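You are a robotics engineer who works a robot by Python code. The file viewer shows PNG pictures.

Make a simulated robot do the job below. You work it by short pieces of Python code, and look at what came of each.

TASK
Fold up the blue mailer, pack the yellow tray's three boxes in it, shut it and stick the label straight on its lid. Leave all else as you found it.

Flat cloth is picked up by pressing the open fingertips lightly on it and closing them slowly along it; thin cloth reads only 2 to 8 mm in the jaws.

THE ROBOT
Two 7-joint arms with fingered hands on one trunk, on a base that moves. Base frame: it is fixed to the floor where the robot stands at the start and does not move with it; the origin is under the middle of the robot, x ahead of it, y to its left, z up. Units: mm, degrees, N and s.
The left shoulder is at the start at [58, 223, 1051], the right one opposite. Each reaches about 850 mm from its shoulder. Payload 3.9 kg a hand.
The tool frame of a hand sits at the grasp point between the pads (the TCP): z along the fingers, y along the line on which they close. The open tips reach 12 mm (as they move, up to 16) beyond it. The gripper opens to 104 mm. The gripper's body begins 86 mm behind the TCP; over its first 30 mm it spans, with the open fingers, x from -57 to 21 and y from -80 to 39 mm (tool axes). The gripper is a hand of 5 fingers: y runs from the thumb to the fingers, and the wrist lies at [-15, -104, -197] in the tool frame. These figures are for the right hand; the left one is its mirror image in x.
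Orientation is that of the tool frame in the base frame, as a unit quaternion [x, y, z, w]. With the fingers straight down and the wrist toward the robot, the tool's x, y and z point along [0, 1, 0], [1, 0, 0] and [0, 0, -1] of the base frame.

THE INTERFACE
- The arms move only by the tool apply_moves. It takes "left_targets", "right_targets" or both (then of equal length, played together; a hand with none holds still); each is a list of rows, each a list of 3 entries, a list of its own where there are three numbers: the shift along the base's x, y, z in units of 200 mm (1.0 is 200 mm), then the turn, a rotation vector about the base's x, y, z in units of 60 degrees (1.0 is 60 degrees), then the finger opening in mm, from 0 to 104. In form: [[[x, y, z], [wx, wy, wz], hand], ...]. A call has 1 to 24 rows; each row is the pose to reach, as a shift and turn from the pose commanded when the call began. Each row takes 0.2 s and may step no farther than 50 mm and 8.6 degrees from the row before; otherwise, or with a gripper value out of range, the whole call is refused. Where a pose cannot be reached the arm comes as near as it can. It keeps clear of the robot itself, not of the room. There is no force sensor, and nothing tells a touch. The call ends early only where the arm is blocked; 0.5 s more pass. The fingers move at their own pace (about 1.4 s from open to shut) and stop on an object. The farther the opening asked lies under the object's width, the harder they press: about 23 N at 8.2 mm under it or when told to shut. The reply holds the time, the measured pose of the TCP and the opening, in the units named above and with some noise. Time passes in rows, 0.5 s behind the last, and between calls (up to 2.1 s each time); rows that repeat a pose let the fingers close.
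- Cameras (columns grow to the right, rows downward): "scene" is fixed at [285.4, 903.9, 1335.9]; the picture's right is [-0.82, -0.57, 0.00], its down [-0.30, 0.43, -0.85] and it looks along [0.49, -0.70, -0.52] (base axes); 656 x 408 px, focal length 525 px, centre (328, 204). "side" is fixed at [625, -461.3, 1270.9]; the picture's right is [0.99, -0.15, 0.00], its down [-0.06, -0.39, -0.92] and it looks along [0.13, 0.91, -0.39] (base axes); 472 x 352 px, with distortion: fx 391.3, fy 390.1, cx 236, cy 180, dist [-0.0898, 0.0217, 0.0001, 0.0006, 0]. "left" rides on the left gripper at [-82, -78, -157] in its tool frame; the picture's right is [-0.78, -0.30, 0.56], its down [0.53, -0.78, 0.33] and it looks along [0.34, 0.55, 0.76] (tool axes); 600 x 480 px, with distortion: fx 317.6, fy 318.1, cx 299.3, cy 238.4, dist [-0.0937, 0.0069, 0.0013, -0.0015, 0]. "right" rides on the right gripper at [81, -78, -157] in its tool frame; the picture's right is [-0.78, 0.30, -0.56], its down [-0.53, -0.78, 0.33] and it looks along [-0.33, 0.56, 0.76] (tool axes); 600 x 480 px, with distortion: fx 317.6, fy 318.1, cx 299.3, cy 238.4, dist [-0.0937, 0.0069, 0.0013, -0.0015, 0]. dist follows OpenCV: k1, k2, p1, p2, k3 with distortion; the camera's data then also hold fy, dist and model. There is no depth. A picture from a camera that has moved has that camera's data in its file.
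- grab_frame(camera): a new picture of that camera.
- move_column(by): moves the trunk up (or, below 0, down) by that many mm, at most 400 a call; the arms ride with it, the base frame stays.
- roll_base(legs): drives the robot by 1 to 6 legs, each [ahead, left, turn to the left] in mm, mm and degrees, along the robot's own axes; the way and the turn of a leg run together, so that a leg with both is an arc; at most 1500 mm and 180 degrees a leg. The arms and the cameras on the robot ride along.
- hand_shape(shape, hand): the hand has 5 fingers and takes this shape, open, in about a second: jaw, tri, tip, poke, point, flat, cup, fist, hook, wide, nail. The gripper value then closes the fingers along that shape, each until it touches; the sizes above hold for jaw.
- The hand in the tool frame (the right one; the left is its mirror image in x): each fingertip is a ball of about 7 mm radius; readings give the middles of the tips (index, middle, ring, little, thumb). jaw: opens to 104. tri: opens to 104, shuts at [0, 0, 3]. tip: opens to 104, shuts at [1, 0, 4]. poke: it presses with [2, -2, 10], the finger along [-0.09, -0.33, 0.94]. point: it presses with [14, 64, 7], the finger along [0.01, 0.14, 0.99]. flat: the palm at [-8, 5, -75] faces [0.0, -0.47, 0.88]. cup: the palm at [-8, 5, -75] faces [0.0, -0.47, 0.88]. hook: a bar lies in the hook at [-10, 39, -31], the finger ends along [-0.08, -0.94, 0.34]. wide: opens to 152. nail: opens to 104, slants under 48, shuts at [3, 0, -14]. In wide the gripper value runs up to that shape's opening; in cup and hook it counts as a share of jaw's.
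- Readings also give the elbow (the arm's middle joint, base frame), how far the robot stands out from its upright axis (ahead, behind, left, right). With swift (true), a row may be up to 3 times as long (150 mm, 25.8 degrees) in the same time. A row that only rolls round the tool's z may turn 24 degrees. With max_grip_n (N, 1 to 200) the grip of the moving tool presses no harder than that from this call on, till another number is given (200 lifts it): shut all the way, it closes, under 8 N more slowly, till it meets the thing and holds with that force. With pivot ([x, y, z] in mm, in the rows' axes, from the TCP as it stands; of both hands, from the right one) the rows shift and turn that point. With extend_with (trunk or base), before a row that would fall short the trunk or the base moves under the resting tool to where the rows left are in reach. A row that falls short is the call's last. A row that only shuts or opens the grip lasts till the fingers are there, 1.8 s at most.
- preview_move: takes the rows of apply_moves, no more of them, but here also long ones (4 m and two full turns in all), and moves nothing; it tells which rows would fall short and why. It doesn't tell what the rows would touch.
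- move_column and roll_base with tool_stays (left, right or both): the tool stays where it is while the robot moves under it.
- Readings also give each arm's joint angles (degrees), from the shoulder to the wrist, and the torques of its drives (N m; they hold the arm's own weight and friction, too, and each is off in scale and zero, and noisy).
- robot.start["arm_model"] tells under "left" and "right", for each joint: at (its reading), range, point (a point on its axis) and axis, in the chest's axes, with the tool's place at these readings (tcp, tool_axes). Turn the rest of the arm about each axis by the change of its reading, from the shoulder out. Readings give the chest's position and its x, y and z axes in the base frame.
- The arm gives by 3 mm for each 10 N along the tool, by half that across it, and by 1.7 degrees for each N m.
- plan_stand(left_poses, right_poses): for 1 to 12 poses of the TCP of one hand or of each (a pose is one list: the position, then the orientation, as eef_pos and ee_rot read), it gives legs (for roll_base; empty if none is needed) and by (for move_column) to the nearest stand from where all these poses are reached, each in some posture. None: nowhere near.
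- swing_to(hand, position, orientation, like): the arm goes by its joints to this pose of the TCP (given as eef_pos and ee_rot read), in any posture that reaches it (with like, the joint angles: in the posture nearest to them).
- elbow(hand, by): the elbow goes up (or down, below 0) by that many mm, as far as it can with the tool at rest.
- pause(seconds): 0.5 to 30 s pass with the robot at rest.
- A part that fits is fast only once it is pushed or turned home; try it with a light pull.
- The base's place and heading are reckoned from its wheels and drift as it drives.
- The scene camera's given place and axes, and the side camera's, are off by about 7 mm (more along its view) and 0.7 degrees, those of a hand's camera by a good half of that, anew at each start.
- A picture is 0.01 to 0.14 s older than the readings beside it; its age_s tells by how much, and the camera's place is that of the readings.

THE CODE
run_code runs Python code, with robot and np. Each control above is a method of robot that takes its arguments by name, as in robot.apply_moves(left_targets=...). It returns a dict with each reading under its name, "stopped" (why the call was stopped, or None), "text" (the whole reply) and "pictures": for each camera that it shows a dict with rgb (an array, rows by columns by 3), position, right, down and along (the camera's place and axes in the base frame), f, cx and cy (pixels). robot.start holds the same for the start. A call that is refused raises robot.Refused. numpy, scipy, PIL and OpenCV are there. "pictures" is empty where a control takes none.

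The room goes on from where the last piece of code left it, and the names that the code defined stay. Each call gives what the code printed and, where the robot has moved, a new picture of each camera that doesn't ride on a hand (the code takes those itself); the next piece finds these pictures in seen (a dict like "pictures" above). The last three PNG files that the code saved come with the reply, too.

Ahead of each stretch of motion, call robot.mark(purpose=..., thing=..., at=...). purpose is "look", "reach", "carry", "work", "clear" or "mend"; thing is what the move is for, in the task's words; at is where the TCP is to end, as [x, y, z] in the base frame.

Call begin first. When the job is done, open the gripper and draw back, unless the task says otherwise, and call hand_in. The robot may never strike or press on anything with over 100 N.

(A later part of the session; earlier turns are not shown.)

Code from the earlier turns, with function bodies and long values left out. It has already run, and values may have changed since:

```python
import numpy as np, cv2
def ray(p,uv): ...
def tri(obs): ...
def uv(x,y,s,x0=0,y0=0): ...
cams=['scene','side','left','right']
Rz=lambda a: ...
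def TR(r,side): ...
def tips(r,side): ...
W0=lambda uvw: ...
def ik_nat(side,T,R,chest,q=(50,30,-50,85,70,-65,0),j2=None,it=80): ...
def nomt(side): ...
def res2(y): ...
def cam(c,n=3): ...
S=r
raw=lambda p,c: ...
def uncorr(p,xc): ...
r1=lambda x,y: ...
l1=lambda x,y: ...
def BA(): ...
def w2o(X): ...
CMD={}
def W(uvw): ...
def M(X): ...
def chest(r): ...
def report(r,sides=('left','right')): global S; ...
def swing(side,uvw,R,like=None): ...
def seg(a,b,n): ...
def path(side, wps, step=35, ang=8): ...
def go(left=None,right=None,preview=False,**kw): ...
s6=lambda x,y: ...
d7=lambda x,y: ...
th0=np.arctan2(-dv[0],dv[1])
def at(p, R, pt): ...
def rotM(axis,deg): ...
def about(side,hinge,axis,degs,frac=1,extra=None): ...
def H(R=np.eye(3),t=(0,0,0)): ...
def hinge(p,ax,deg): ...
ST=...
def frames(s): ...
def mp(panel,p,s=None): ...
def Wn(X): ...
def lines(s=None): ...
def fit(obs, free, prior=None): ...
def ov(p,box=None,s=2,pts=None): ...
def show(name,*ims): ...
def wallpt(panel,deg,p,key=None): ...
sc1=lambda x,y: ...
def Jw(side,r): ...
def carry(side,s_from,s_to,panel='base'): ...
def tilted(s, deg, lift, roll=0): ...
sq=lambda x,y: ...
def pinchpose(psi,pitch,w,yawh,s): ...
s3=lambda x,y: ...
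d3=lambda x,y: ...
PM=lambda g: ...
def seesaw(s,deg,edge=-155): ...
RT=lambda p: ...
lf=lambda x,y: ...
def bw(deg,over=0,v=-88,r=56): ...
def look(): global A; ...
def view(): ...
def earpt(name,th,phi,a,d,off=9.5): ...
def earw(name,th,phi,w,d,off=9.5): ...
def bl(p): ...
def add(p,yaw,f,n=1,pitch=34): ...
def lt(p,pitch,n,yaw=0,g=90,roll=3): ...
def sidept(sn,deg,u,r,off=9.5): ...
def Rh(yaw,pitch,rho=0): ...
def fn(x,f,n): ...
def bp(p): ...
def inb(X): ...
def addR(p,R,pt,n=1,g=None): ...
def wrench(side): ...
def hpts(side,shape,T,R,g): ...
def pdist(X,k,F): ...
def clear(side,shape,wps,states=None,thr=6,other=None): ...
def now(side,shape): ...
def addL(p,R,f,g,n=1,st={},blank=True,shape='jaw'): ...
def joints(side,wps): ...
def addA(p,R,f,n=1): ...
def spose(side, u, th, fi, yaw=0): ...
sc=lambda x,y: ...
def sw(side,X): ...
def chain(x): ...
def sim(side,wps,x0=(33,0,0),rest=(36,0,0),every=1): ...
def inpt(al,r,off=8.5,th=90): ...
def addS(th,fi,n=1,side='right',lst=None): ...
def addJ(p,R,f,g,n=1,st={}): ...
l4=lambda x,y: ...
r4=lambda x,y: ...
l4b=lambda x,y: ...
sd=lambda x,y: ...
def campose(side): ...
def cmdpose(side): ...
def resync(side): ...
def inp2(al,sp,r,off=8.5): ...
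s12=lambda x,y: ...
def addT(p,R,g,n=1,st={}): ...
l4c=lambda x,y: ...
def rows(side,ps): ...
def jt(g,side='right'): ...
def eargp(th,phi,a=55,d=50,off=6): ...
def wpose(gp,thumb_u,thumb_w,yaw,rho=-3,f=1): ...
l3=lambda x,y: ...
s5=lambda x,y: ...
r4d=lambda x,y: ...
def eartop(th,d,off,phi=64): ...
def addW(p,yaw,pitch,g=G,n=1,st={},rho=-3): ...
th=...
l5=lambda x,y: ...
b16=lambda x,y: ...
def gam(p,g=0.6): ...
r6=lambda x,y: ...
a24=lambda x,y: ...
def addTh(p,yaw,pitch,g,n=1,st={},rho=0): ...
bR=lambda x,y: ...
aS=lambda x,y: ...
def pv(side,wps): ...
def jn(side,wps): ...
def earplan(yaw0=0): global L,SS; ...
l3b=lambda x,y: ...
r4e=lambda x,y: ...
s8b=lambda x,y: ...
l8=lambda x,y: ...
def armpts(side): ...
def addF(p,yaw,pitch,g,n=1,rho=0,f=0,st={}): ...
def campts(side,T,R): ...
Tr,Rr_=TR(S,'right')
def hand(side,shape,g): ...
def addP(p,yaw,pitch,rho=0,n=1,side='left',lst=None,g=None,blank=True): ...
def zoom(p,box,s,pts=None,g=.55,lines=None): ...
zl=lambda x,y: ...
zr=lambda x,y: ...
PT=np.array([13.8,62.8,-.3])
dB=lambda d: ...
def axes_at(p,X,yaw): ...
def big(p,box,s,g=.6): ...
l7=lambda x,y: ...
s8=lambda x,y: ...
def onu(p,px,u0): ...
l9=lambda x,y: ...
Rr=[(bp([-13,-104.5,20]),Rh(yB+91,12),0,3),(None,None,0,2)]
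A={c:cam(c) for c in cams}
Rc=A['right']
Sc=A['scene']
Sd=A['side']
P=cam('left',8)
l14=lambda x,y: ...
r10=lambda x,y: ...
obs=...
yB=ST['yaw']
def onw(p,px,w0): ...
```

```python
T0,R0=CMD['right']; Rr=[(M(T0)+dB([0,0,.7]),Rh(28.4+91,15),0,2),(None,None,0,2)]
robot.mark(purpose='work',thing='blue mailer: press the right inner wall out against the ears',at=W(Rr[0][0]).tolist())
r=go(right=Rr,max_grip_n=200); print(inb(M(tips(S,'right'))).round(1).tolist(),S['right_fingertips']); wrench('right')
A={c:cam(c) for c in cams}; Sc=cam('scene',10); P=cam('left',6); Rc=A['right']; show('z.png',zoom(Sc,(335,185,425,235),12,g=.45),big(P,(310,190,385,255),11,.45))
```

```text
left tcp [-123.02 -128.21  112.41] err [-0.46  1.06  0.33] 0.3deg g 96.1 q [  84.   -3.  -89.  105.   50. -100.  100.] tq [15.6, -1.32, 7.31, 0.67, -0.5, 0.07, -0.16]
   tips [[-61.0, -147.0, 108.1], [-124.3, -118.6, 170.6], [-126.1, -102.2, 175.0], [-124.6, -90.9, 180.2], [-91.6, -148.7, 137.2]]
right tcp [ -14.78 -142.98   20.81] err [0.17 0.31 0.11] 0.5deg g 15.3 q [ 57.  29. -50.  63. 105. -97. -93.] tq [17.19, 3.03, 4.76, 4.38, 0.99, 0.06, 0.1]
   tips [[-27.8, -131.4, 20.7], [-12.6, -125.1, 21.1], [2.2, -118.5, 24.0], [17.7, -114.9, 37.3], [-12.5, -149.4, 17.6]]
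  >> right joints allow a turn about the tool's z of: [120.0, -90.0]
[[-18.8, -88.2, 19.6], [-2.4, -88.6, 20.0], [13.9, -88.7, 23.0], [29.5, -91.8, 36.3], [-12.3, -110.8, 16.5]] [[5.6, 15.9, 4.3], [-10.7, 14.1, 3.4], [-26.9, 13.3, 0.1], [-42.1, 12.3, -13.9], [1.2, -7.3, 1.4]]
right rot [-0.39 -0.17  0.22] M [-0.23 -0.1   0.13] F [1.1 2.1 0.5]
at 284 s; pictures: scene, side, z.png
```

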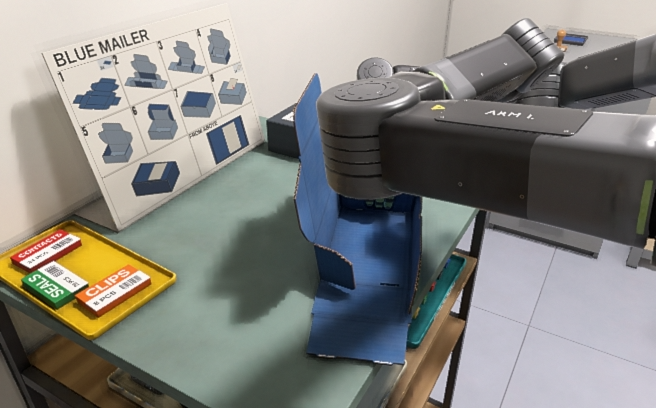

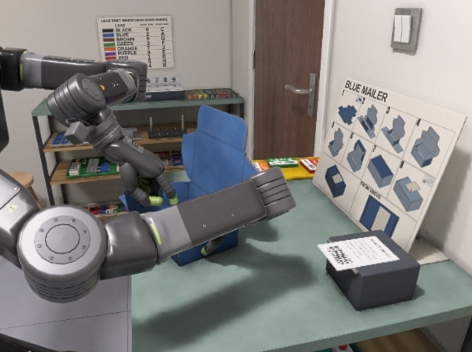

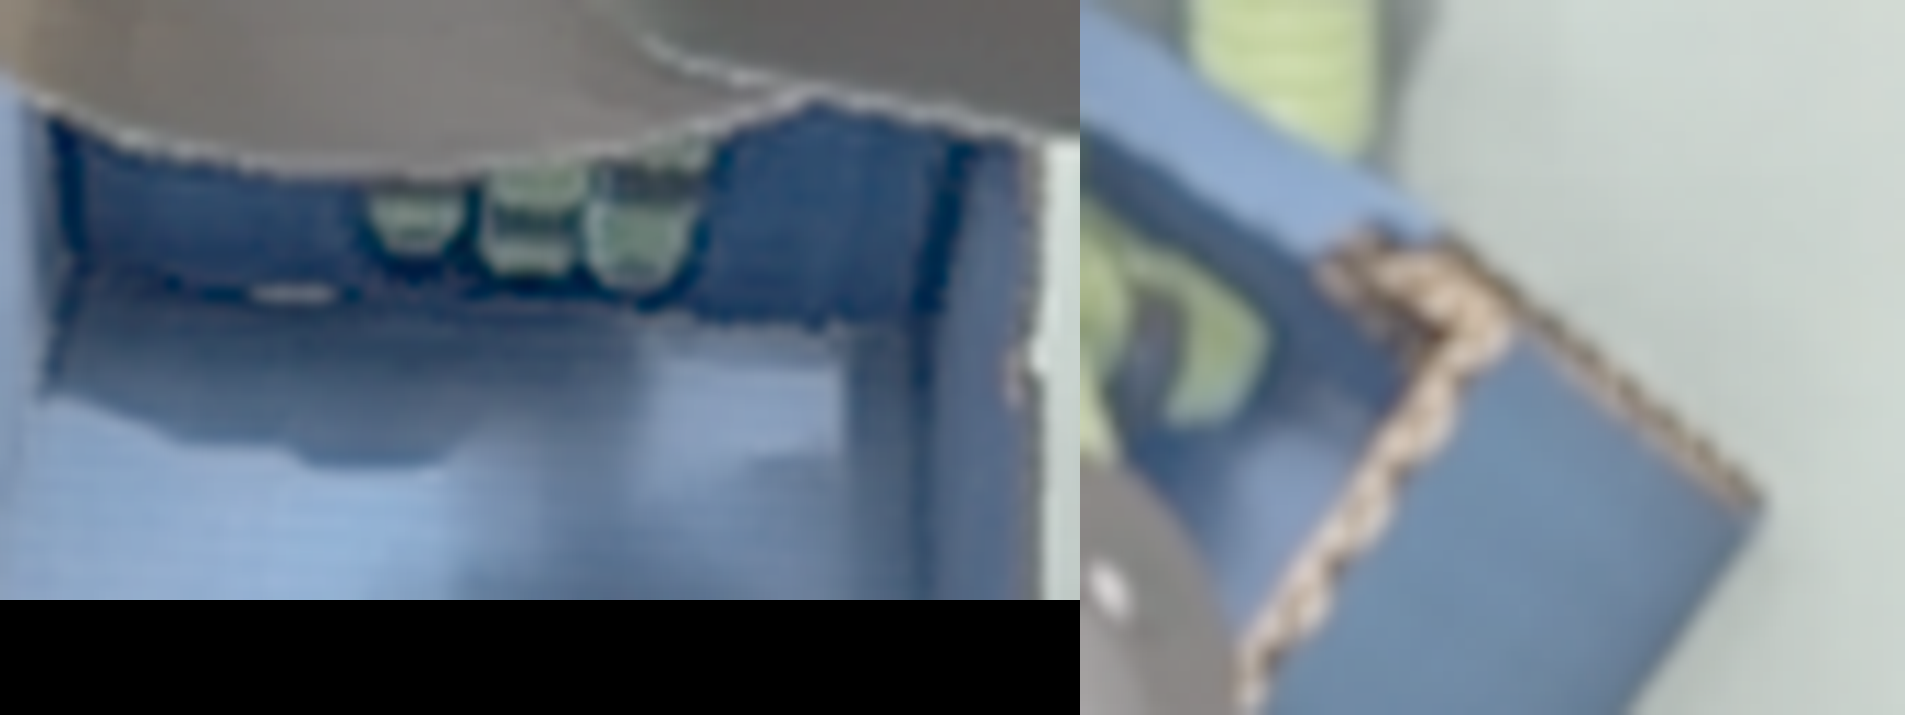

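```python
print(S['time_s'],S['right_fingertips'],S['right_grip_width'])
r=robot.pause(seconds=1.5); report(r,('right',)); print(S['time_s'],S['right_fingertips'],S['right_grip_width'])
```

```text
284.4 [[5.6, 15.9, 4.3], [-10.7, 14.1, 3.4], [-26.9, 13.3, 0.1], [-42.1, 12.3, -13.9], [1.2, -7.3, 1.4]] 15.3
right tcp [ -14.67 -142.88   20.81] err [0.27 0.4  0.11] 0.5deg g 15.2 q [ 57.  29. -50.  63. 105. -97. -93.] tq [16.89, 3.58, 4.93, 4.44, 1.07, -0.02, 0.05]
   tips [[-26.6, -132.6, 21.4], [-12.5, -125.0, 21.1], [3.7, -119.4, 24.0], [17.8, -114.8, 37.3], [-11.8, -149.5, 18.0]]
285.9 [[5.3, 14.5, 3.2], [-10.7, 14.1, 3.4], [-27.6, 11.8, -0.3], [-42.1, 12.3, -13.9], [0.8, -7.6, 0.9]] 15.2
at 286 s; pictures: scene, side
```

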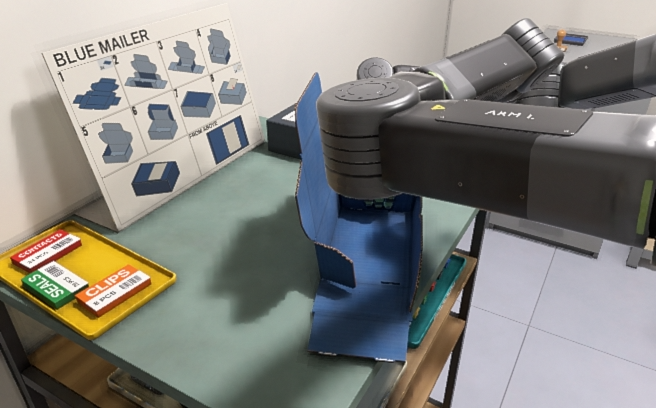

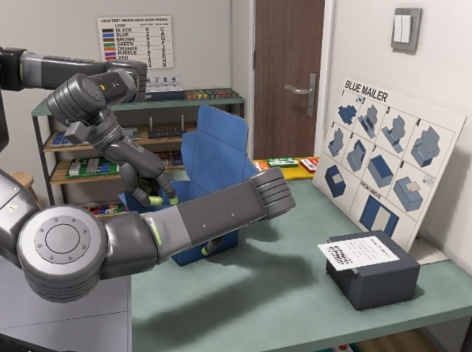

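```python
A={c:cam(c,6) for c in cams}; P=A['left']; Rc=A['right']; Sc=A['scene']; Sd=A['side']; view()
show('z.png',big(P,(310,190,385,255),14,.4),big(Rc,(205,160,305,270),8))
```

```text
at 286 s; pictures: a.png, b.png, z.png
```

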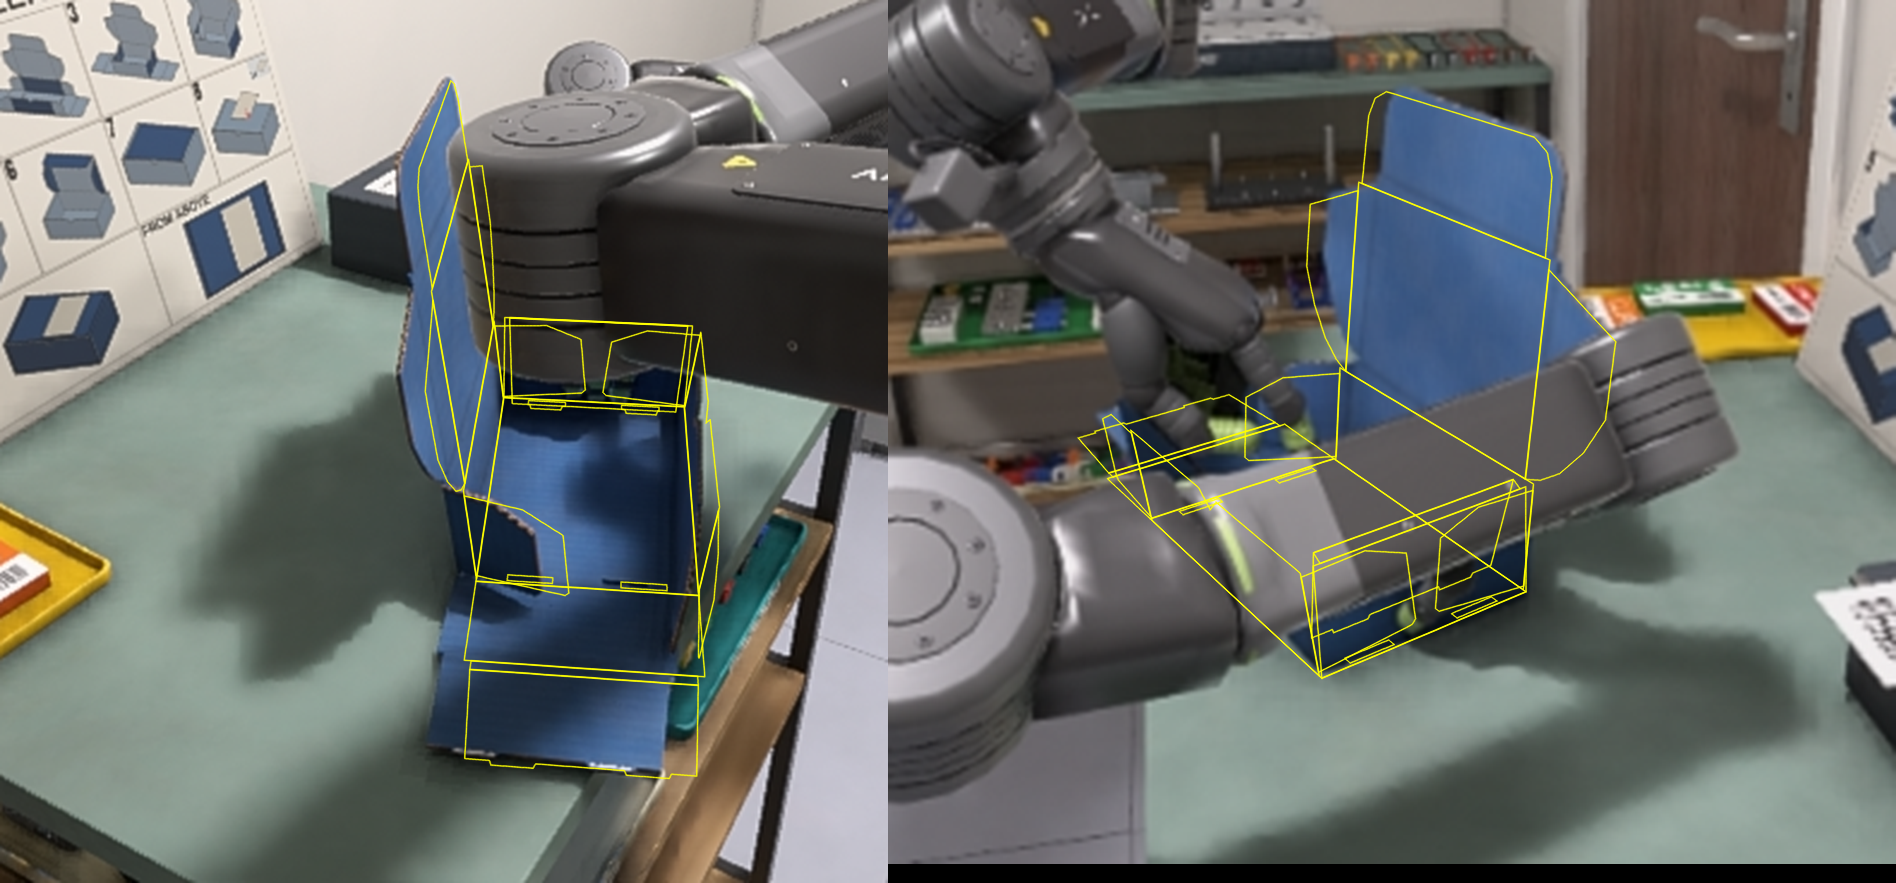

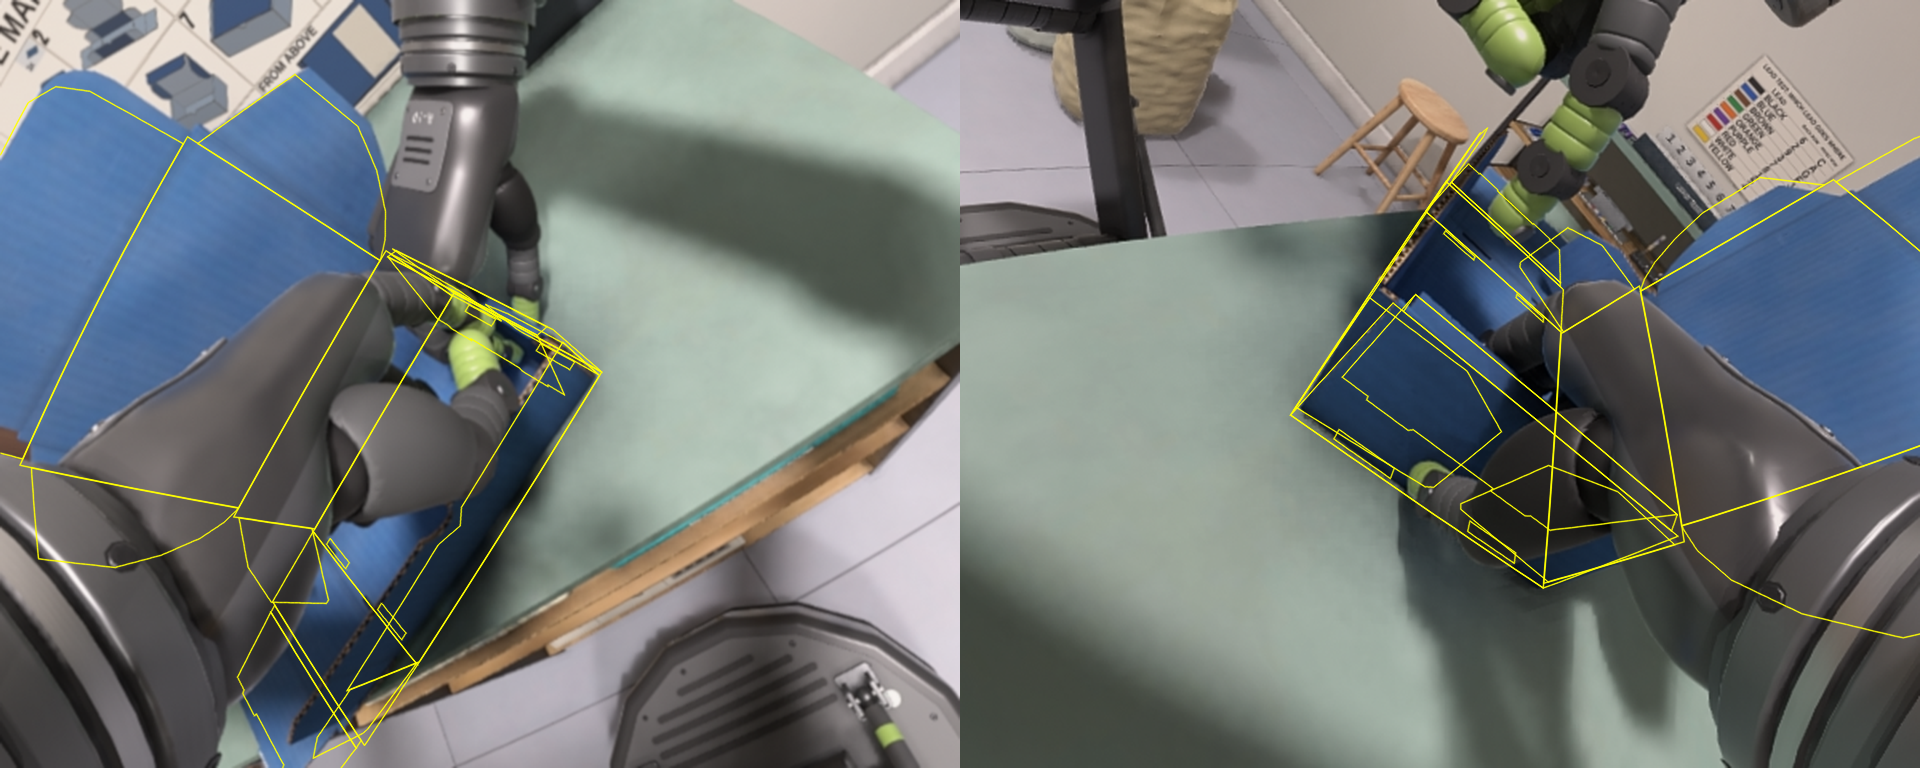

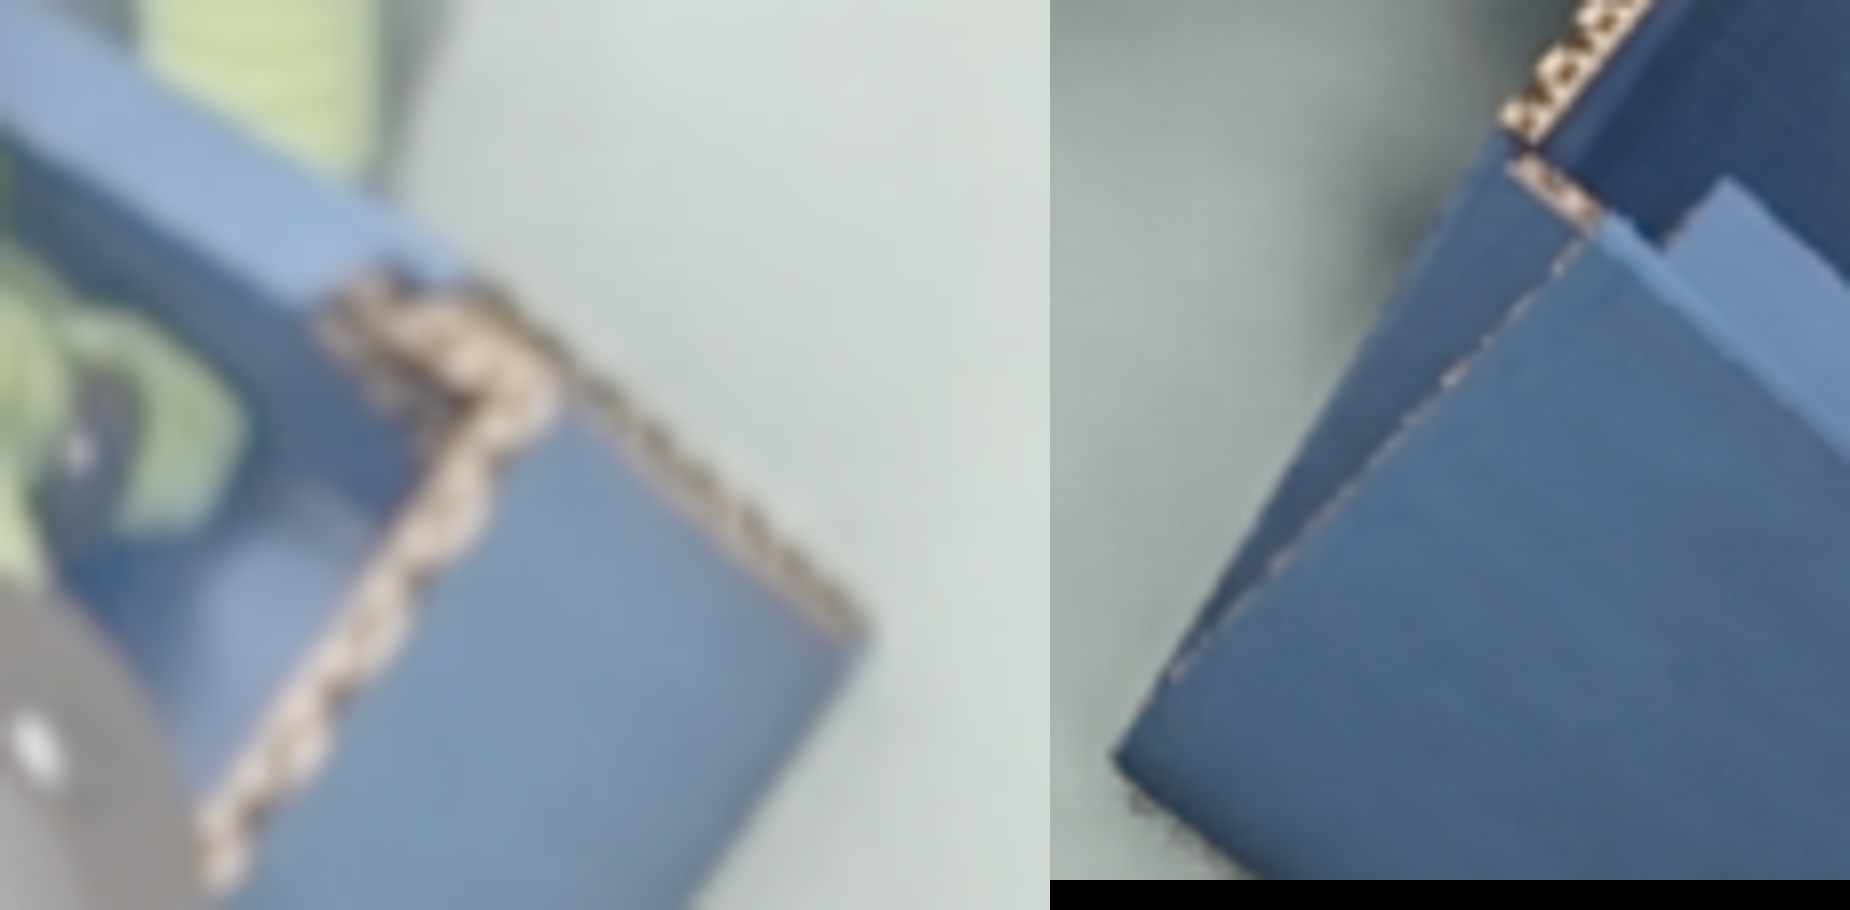

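```python
r8=lambda x,y:np.array(uv(x-1050,y,8,205,160))
obs=[(P,l14(878,632),'outR',(-68,-107,-2)),(P,l14(568,385),'front',(-134,-104.5,-2)),(P,l14(478,270),'outR',(-68,-176,-2)),(P,b16(452,510),'front',(-134,-11,-1)),(P,b16(422,548),'front',(-134,11,-1)),(P,b16(292,742),'earLF',(-116.5,166.7,-1)),
(Rc,r8(1498,125),'front',(-134,-104.5,-2)),(Rc,r8(1592,232),'outR',(-68,-176,-2)),(Rc,r8(1110,757),'outR',(-68,-107,-2)),(Sd,aS(1522,598),'outR',(68,-107,-2)),(Sc,a24(426,746),'inL',(60,248)),(Sc,a24(662,770),'inL',(-60,248)),(Sc,a24(626,581),'base',(-35,101.7)),(Sc,a24(443,486),'back',(135.5,104.5)),(Sd,aS(1382,180),'lid',(264,97)),(Sd,aS(1556,262),'lid',(264,-97))]
fit(obs,['u','v','yaw','front','back','w','roll','tilt']); yB=ST['yaw']
for nm,a,b in(('spine inner corner',(300,315),(1727,175)),('spine outer corner',(380,262),(1662,250)),('outer wall top corner',(478,270),(1592,232)),('front top',(568,385),(1498,125)),('bottom',(878,632),(1110,757))):
    X,e=tri([(P,l14(*a)),(Rc,r8(*b))]); print(nm,inb(M(X)).round(1),e)
print('foot',onw(P,l14(310,475),3),onw(P,l14(375,525),3),'corner',onw(P,l14(878,632),-1))
print(inb(M(tips(S,'right'))).round(1).tolist())
```

```text
{'u': -42.2, 'v': -39.2, 'yaw': 21.3, 'front': 84.3, 'back': 83.7, 'w': 2.0, 'roll': 0.7, 'tilt': -0.5} res [[1.0, 0.4], [-1.0, 2.6], [-1.1, -0.9], [-2.5, -0.6], [0.9, -2.3], [-0.4, 2.0], [-1.4, 0.4], [1.0, -1.1], [-2.8, 1.1], [2.1, -0.7], [0.9, 0.3], [-1.0, 0.8], [-0.4, 1.4], [0.3, -1.5], [-0.7, -0.7], [0.9, 0.5]]
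spine inner corner [[ -63.7 -101.6   72.7]] [0.0, 0.0]
spine outer corner [[ -63.8 -106.7   68.9]] [0.2, 0.2]
outer wall top corner [[ -68.2 -109.1   67.8]] [0.3, 0.3]
front top [[ -76.5 -106.3   67.2]] [0.4, 0.4]
bottom [[ -67.4 -108.6    1.6]] [0.3, 0.3]
foot [-23.8 -96.5   3. ] [-30.8 -96.    3. ] corner [ -66.4 -108.9   -1. ]
[[-19.6, -92.4, 20.4], [-3.7, -90.5, 20.2], [13.5, -91.1, 23.4], [28.1, -91.7, 36.8], [-11.9, -113.6, 17.4]]
at 286 s; pictures: none, as the robot has not moved
```

```python
ST.update(w=0.5,roll=0,tilt=0,outR=90,spR=55,inR=121)
L=[];SS=[]
addP([-55,-97,90],-26,2,0,2); addP([-55,-98.8,84],-26,2,0,1); addP([-55,-98.8,71.5],-26,2,0,3); L.append((None,None,None,1))
XR,rR=armpts('right'); clear('left','point',L,SS,thr=22,other=(XR,rR)); go(left=L,preview=True)
Tr,Rr_=CMD['right']; th=np.array(S['right_fingertips'][4]); pth=M(Tr+Rr_@th)
for yaw,pitch in((110,15),(108,2)):
    R=Rh(yaw,pitch); T=at(pth,R,th); X,r_,n_=hpts('right','jaw',T,R,12); XL,rL,nL=hpts('left','point',L[2][0],L[2][1],0)
    D=np.linalg.norm(X[:,None]-XL,axis=2)-rL-r_[:,None]; i,j=np.unravel_index(D.argmin(),D.shape); print(yaw,pitch,D.min().round(1),n_[i],nL[j]); pv('right',[(T,R,0)])
```

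```text
0 wp 0 {'hand': (17.5, 'i2'), 'spR': (17.7, 'i2'), 'inR': (18.1, 'i2')}
1 wp 0 {'outR': (15.7, 'i2'), 'spR': (8.9, 'i2'), 'inR': (9.2, 'i2'), 'hand': (17.5, 'i2'), 'earRF': (19.2, 'i2')}
2 wp 1 {'earRF': (13.0, 'i2'), 'outR': (9.6, 'i2'), 'spR': (2.6, 'i2'), 'inR': (3.0, 'i2'), 'hand': (17.6, 'i2'), 'front': (19.6, 'i2')}
3 wp 2 {'front': (17.0, 'i2'), 'earRF': (9.1, 'i2'), 'outR': (6.2, 'i2'), 'spR': (-1.3, 'i2'), 'inR': (-1.1, 'i2'), 'hand': (17.7, 'i2')}
4 wp 2 {'front': (14.9, 'i2'), 'earRF': (5.4, 'i2'), 'outR': (3.4, 'i2'), 'spR': (-4.5, 'i2'), 'inR': (-5.0, 'i2'), 'hand': (17.8, 'i2')}
5 wp 2 {'front': (13.2, 'i2'), 'earRF': (2.0, 'i2'), 'outR': (1.5, 'i2'), 'spR': (-4.9, 'i2'), 'inR': (-6.6, 'i2'), 'hand': (18.0, 'i2')}
Traceback (most recent call last):
  File "code174", line 5, in <module>
    XR,rR=armpts('right'); clear('left','point',L,SS,thr=22,other=(XR,rR)); go(left=L,preview=True)
                           ~~~~~^^^^^^^^^^^^^^^^^^^^^^^^^^^^^^^^^^^^^^^^^^
  File "code86", line 26, in clear
    wi=int(np.searchsorted(cnt,i+1)); s=dict(ST,**(states[wi] if states else {})); F=frames(s); best={}
                                                   ~~~~~~^^^^
IndexError: list index out of range
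at 286 s; pictures: none, as the robot has not moved
```

```python
go(left=L,preview=True)
Tr,Rr_=CMD['right']; th=np.array(S['right_fingertips'][4]); pth=M(Tr+Rr_@th)
for yaw,pitch in((110,15),(108,2)):
    R=Rh(yaw,pitch); T=at(pth,R,th); X,r_,n_=hpts('right','jaw',T,R,12); XL,rL,nL=hpts('left','point',L[2][0],L[2][1],0)
    D=np.linalg.norm(X[:,None]-XL,axis=2)-rL-r_[:,None]; i,j=np.unravel_index(D.argmin(),D.shape); print(yaw,pitch,D.min().round(1),n_[i],nL[j]); pv('right',[(T,R,0)])
```

```text
7 rows: every row is in reach
left fingertips at the last pose, as now bent (base frame): [[621.0, 168.0, 894.0], [549.0, 192.0, 950.0], [546.0, 207.0, 954.0], [546.0, 219.0, 959.0], [588.0, 164.0, 920.0]]
110 15 22.3 i1 i2
every row is in reach
108 2 24.3 palm i2
every row is in reach
at 286 s; pictures: scene, side
```

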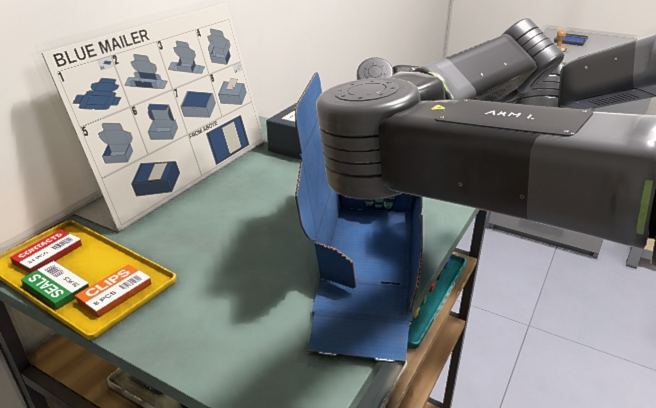

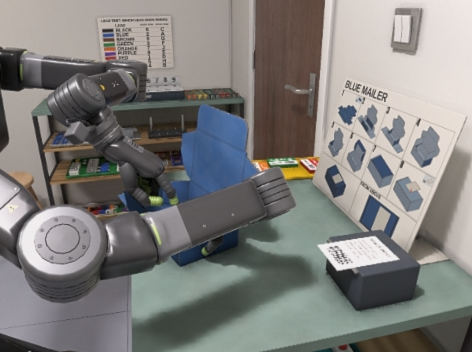

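```python
R=Rh(108.5,12); Rr=[(None,None,0,6),(at(pth+[0,0,-1],R,th),R,0,4),(None,None,0,1)]
robot.mark(purpose='work',thing='blue mailer: press the right inner wall out against the ears',at=W(Rr[1][0]).tolist())
r=go(left=L,right=Rr); print(S['left_fingertips'][0],S['right_fingertips']); print(inb(M(tips(S,'left')))[0].round(1).tolist(), inb(M(tips(S,'right'))).round(1).tolist()); wrench('left'); wrench('right')
look(); P=A['left']; Rc=A['right']; show('z.png',big(P,(270,170,380,260),9,.5),big(Rc,(195,160,315,270),8))
```

```text
left tcp [-117.96 -132.45   71.11] err [ 1.01 -0.14  1.6 ] 1.1deg g 0.0 q [ 80.  -4. -96. 106.  38. -99. 103.] tq [12.96, -1.89, 5.1, 1.28, 0.39, 0.18, -0.25]
   tips [[-54.7, -150.4, 75.3], [-126.3, -121.9, 128.5], [-128.6, -105.4, 132.4], [-127.8, -94.0, 137.6], [-89.8, -152.5, 99.9]]
right tcp [ -13.69 -143.17   19.31] err [ 0.   -0.43 -0.02] 0.7deg g 15.0 q [ 53.  33. -48.  72. 102. -88. -82.] tq [14.09, 3.61, 4.67, 5.15, 0.71, 0.6, 0.13]
   tips [[-23.9, -134.0, 17.8], [-8.0, -127.9, 19.9], [9.5, -122.3, 21.9], [22.1, -118.6, 33.5], [-9.9, -151.4, 16.6]]
  >> left joints allow a turn about the tool's z of: [200.0, -70.0]
  >> right joints allow a turn about the tool's z of: [120.0, -100.0]
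[-13.1, 64.6, -0.9] [[6.7, 11.4, 3.8], [-10.3, 12.5, 2.0], [-28.7, 12.5, 0.0], [-41.9, 14.3, -11.4], [-0.9, -9.4, 0.9]]
[-52.0, -99.1, 74.8] [[-17.3, -95.0, 17.3], [-0.3, -95.0, 19.4], [18.0, -96.2, 21.4], [31.1, -97.3, 33.0], [-10.7, -116.3, 16.1]]
left rot [-0.64 -0.78  0.31] M [-0.38 -0.46  0.18] F [ 7.  -1.   5.5]
right rot [-0.45 -0.45  0.24] M [-0.26 -0.26  0.14] F [-0.  -2.8 -0.3]
at 289 s; pictures: scene, side, a.png, b.png, z.png
```

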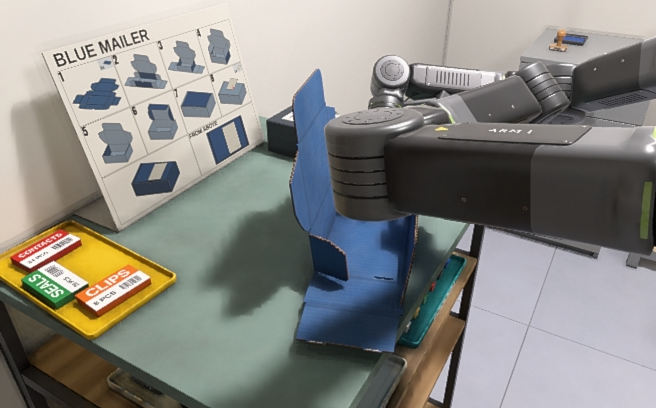

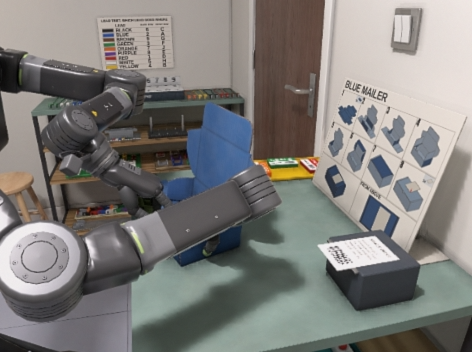

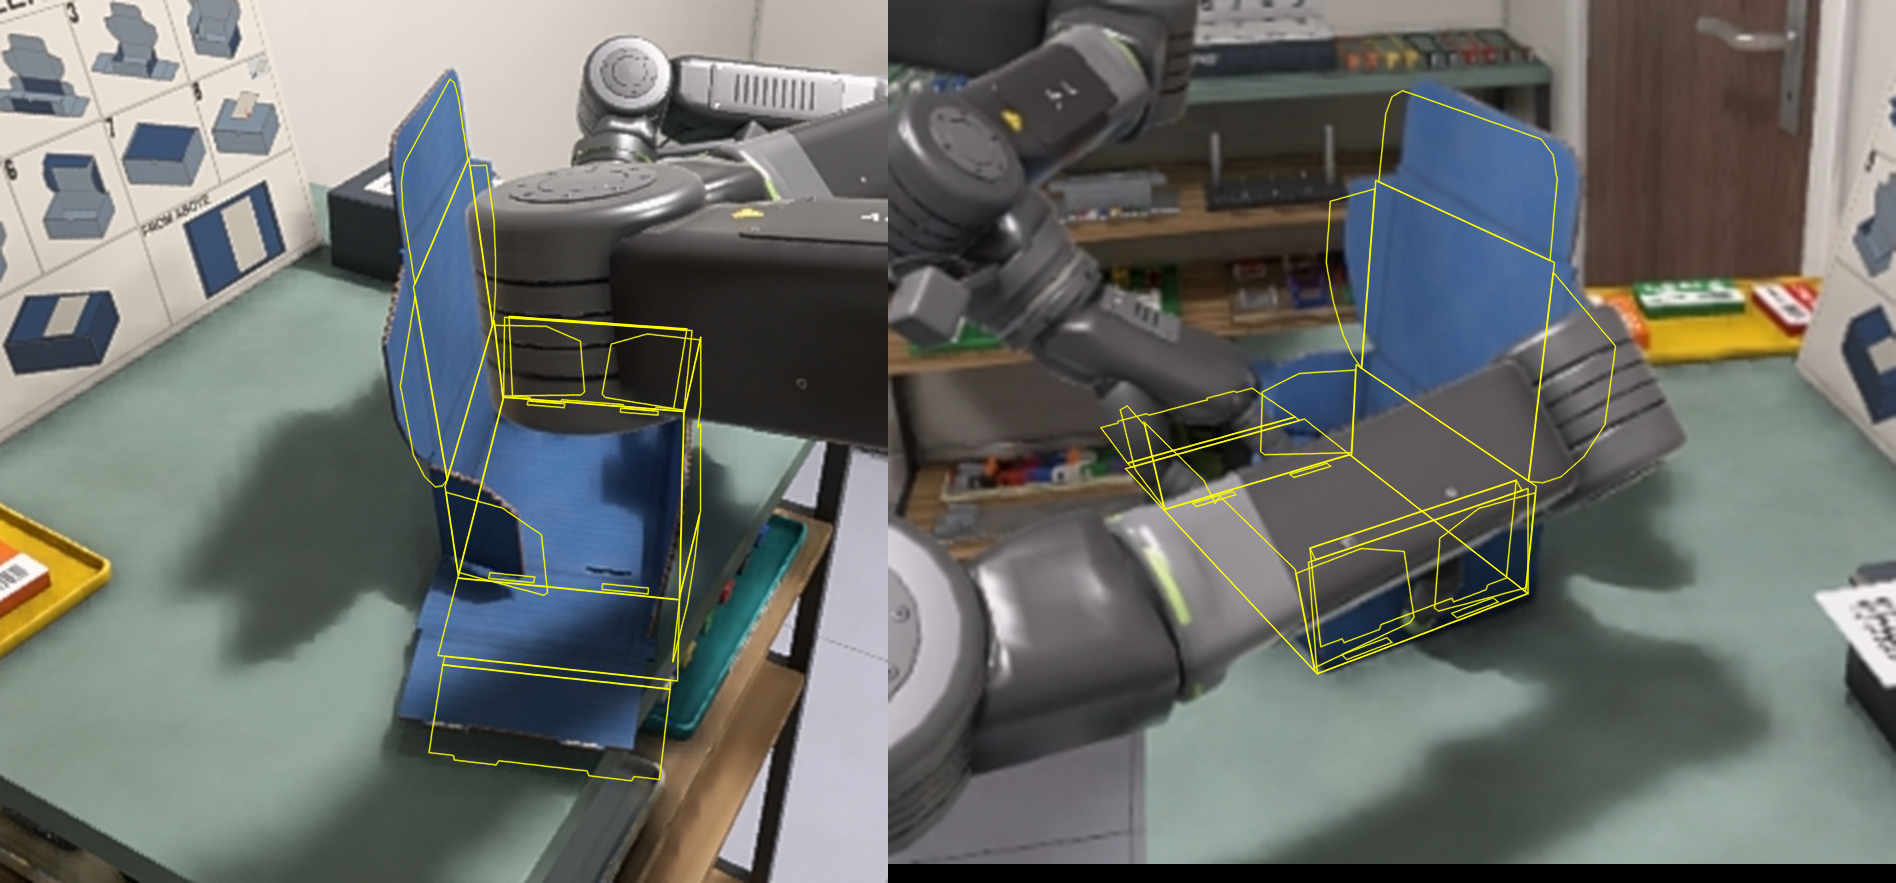

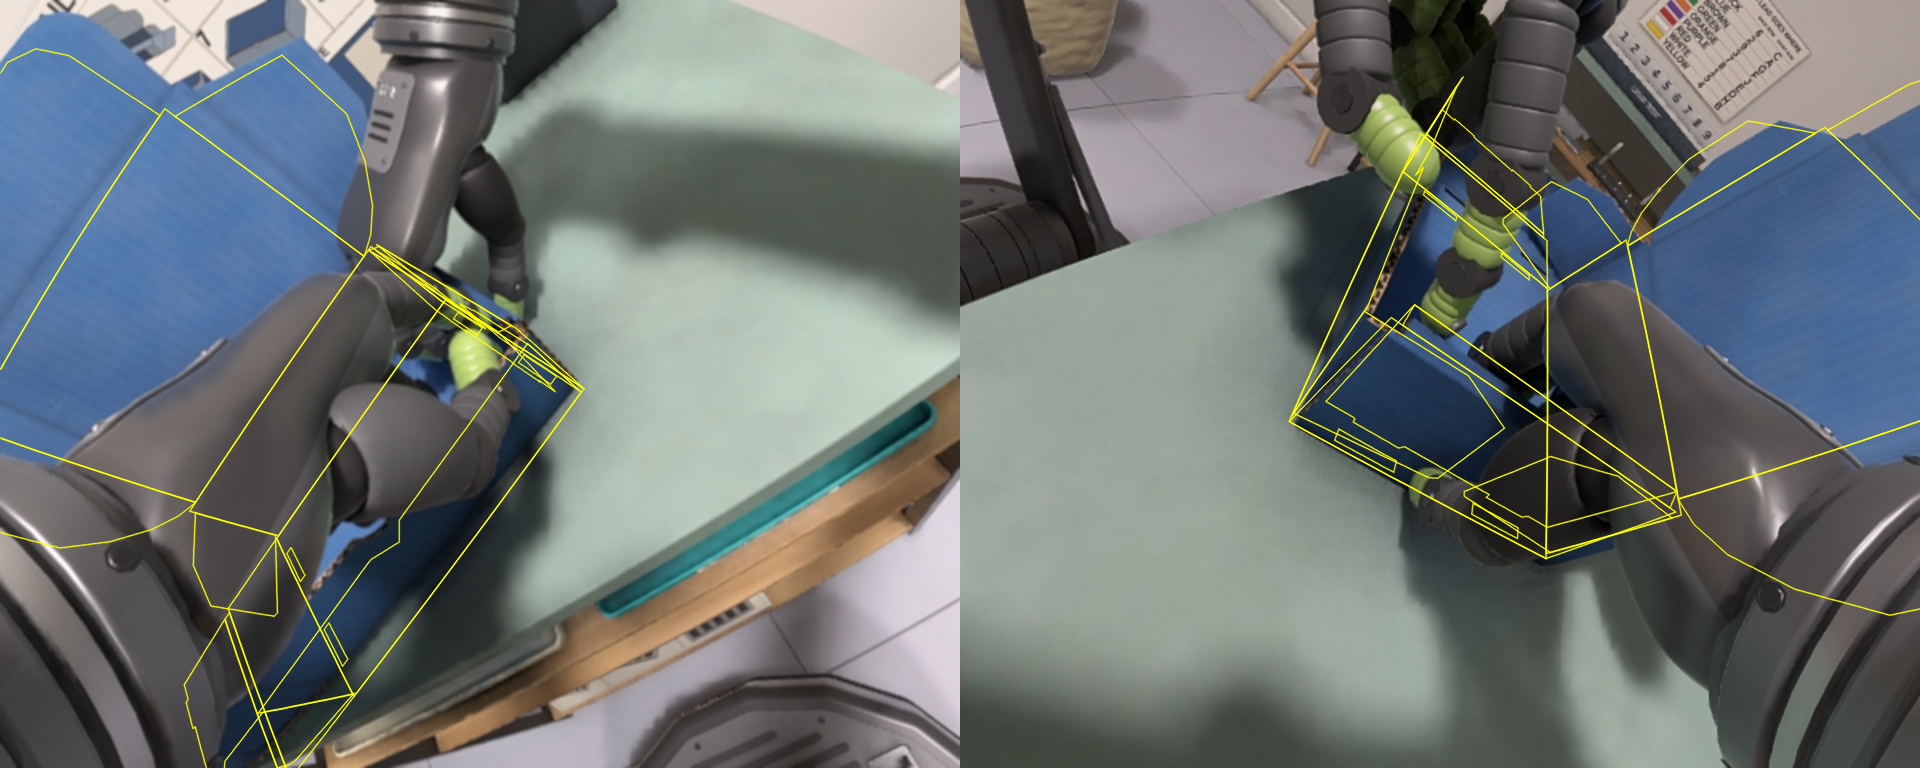

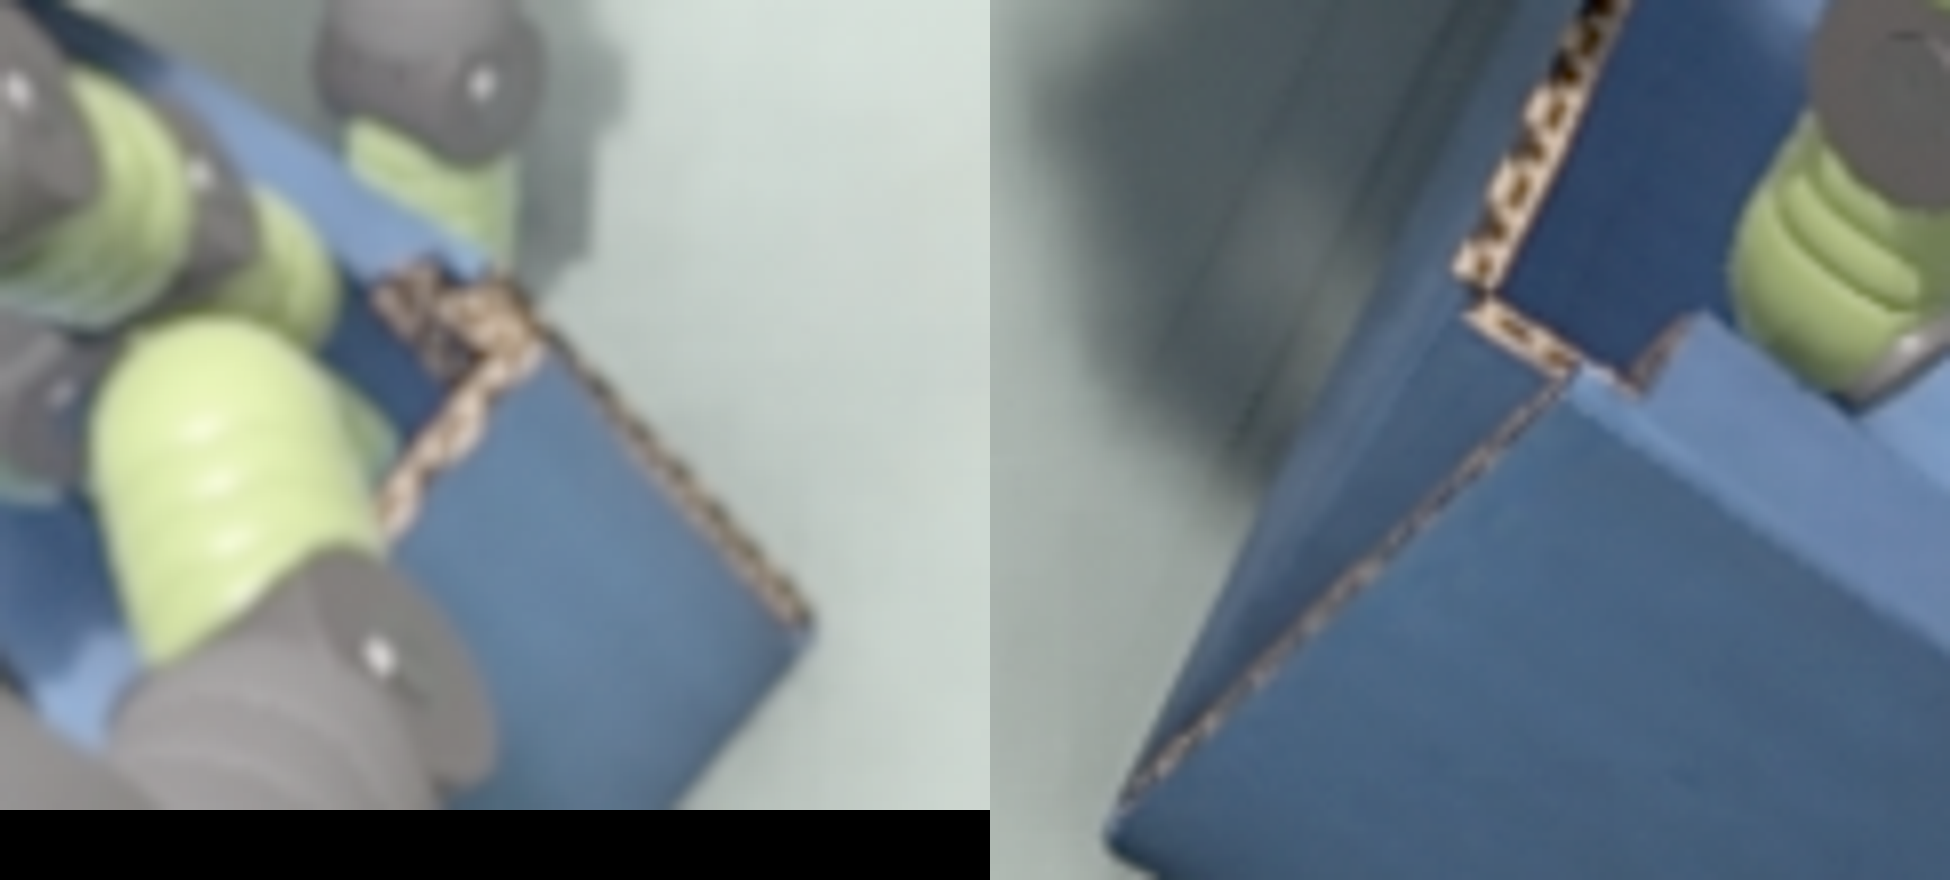

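```python
Sc=A['scene']; Sd=A['side']; l9=lambda x,y:np.array(uv(x,y,9,270,170)); r8=lambda x,y:np.array(uv(x-990,y,8,195,160))
obs=[(P,l9(818,625),'outR',(-68,-107,-2)),(P,l9(545,338),'front',(-134,-104.5,-2)),(P,l9(503,262),'outR',(-68,-176,-2)),
(Rc,r8(1452,268),'front',(-134,-104.5,-2)),(Rc,r8(1566,388),'outR',(-68,-176,-2)),(Rc,r8(1104,838),'outR',(-68,-107,-2)),(Sd,aS(1538,598),'outR',(68,-107,-2)),(Sc,a24(399,718),'inL',(60,248)),(Sc,a24(633,748),'inL',(-60,248)),(Sc,a24(609,571),'base',(-35,101.7)),(Sc,a24(430,466),'back',(135.5,104.5)),(Sd,aS(1402,172),'lid',(264,97)),(Sd,aS(1572,268),'lid',(264,-97))]
fit(obs,['u','v','yaw','front','back','w','roll','tilt']); yB=ST['yaw']
for nm,a,b in(('spine inner corner',(368,290),(1706,312)),('spine outer corner',(432,252),(1640,400)),('outer wall top corner',(503,262),(1566,388)),('front top',(545,338),(1452,268)),('bottom',(818,625),(1104,838))):
    X,e=tri([(P,l9(*a)),(Rc,r8(*b))]); print(nm,inb(M(X)).round(1),e)
print(inb(M(tips(S,'right'))).round(1).tolist(),inb(M(tips(S,'left')))[0].round(1))
```

```text
{'u': -36.0, 'v': -38.9, 'yaw': 19.1, 'front': 84.2, 'back': 83.8, 'w': 6.2, 'roll': 3.0, 'tilt': -0.2} res [[3.2, 1.0], [1.1, 4.2], [-0.4, -0.3], [0.9, 0.6], [3.7, -0.9], [-1.4, 1.7], [-0.5, -0.2], [0.7, -0.4], [-0.7, 0.6], [0.3, 0.3], [0.3, -1.8], [-0.6, -1.3], [0.7, 0.3]]
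spine inner corner [[ -63.5 -101.2   72. ]] [1.0, 1.0]
spine outer corner [[ -64.  -106.9   69.2]] [1.4, 1.4]
outer wall top corner [[ -68.6 -109.3   68.2]] [0.7, 0.7]
front top [[ -77.  -106.3   68.1]] [0.9, 0.9]
bottom [[ -67.4 -108.3    2.4]] [0.9, 0.9]
[[-19.8, -93.1, 16.5], [-2.8, -92.4, 18.5], [15.6, -92.8, 20.7], [28.7, -92.7, 32.3], [-12.3, -114.1, 16.3]] [-54.4 -95.5  74.1]
at 289 s; pictures: none, as the robot has not moved
```

```python
pl=M(tips(S,'left')[0]); Rl=Rh(-6,-3,4); L=[(at(pl+[0,0,8],CMD['left'][1],PT*[-1,1,1]),None,None,1),(at(pl+[0,2,18],Rl,PT*[-1,1,1]),Rl,None,2)]
fm=np.array([-2.,12,3.5]); pf=M(TR(S,'right')[0]+TR(S,'right')[1]@fm); print(pf)
R1=Rh(114,2,1); R2=Rh(120,-8,2)
Rr=[(None,None,0,1),(at([pf[0],pf[1]-1,13],R1,fm),R1,0,2),(at([pf[0],pf[1]-1,5],R2,fm),R2,0,2),(at([pf[0],pf[1]-1,-1],R2,fm),R2,0,2)]
X,r_,n_=hpts('right','jaw',Rr[-1][0]+[0,0,8],R2,12); XL,rL,nL=hpts('left','point',L[1][0],L[1][1],0)
D=np.linalg.norm(X[:,None]-XL,axis=2)-rL-r_[:,None]; i,j=np.unravel_index(D.argmin(),D.shape); print(D.min().round(1),n_[i],nL[j])
go(left=L,right=Rr,preview=True)
```

```text
[ -15.8  -130.73   18.27]
15.8 palm i2
7 rows: every row is in reach
left fingertips at the last pose, as now bent (base frame): [[625.0, 172.0, 917.0], [557.0, 192.0, 979.0], [555.0, 207.0, 984.0], [555.0, 218.0, 990.0], [593.0, 165.0, 944.0]]
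right fingertips at the last pose, as now bent (base frame): [[655.0, 186.0, 822.0], [668.0, 196.0, 822.0], [682.0, 207.0, 824.0], [693.0, 217.0, 835.0], [673.0, 174.0, 827.0]]
at 289 s; pictures: scene, side
```

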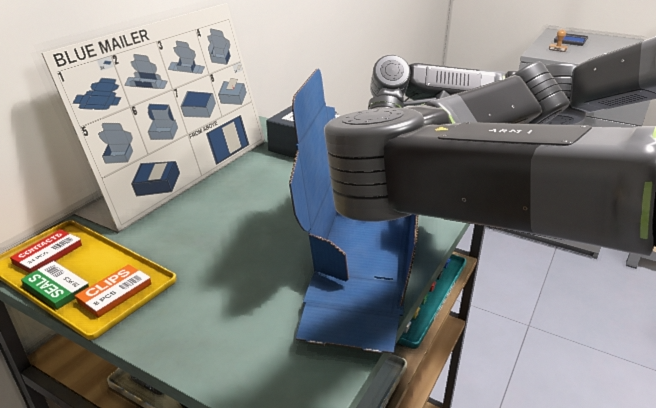

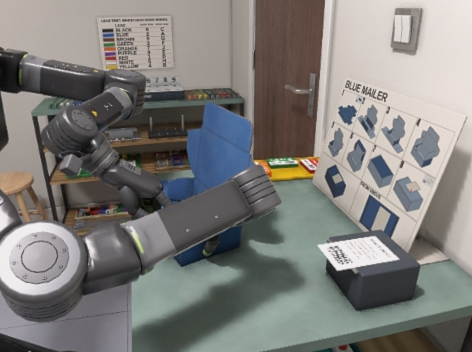

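```python
L[1]=(at(pl+[-5,4,22],Rl,PT*[-1,1,1]),Rl,None,2)
R1=Rh(118,4,1); Rr[1]=(at([pf[0],pf[1]-1,15],R1,fm),R1,0,2)
robot.mark(purpose='work',thing='blue mailer: press the right inner wall out at its foot',at=W(Rr[-1][0]).tolist())
r=go(left=L,right=Rr); print(S['right_fingertips']); wrench('right')
look(); P=A['left']; Rc=A['right']; Sc=A['scene']; Sd=A['side']; show('z.png',big(P,(280,170,390,260),9,.5),big(Rc,(195,160,315,280),7))
```

```text
left tcp [-121.78 -126.61  100.31] err [-1.13 -0.21 -0.97] 0.3deg g 0.0 q [  83.   -4.  -90.  103.   48. -102.   96.] tq [15.04, -1.17, 6.95, 0.97, -0.56, 0.08, -0.23]
   tips [[-62.2, -145.5, 96.7], [-124.4, -121.0, 159.0], [-125.8, -104.9, 164.4], [-124.3, -94.0, 170.5], [-91.5, -149.5, 124.4]]
right tcp [  -8.87 -141.88   16.21] err [ 2.81  0.63 12.01] 0.6deg g 13.4 q [ 62.  29. -60.  75.  90. -93. -80.] tq [4.4, 2.24, -1.89, 1.54, -1.19, 0.78, -0.17]
   tips [[-20.4, -133.5, 12.6], [-4.4, -127.9, 13.7], [10.5, -120.3, 15.5], [20.6, -109.3, 26.6], [-7.9, -149.5, 16.1]]
  >> left joints allow a turn about the tool's z of: [190.0, -60.0]
  >> right joints allow a turn about the tool's z of: [70.0, -110.0]
[[5.8, 13.4, 1.9], [-10.9, 10.1, 0.8], [-27.5, 9.0, -1.2], [-41.5, 11.9, -13.2], [2.9, -7.0, 1.2]]
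right rot [ 0.32 -0.5  -0.22] M [ 0.19 -0.29 -0.13] F [20.6 -1.  41. ]
at 291 s; pictures: scene, side, a.png, b.png, z.png
```

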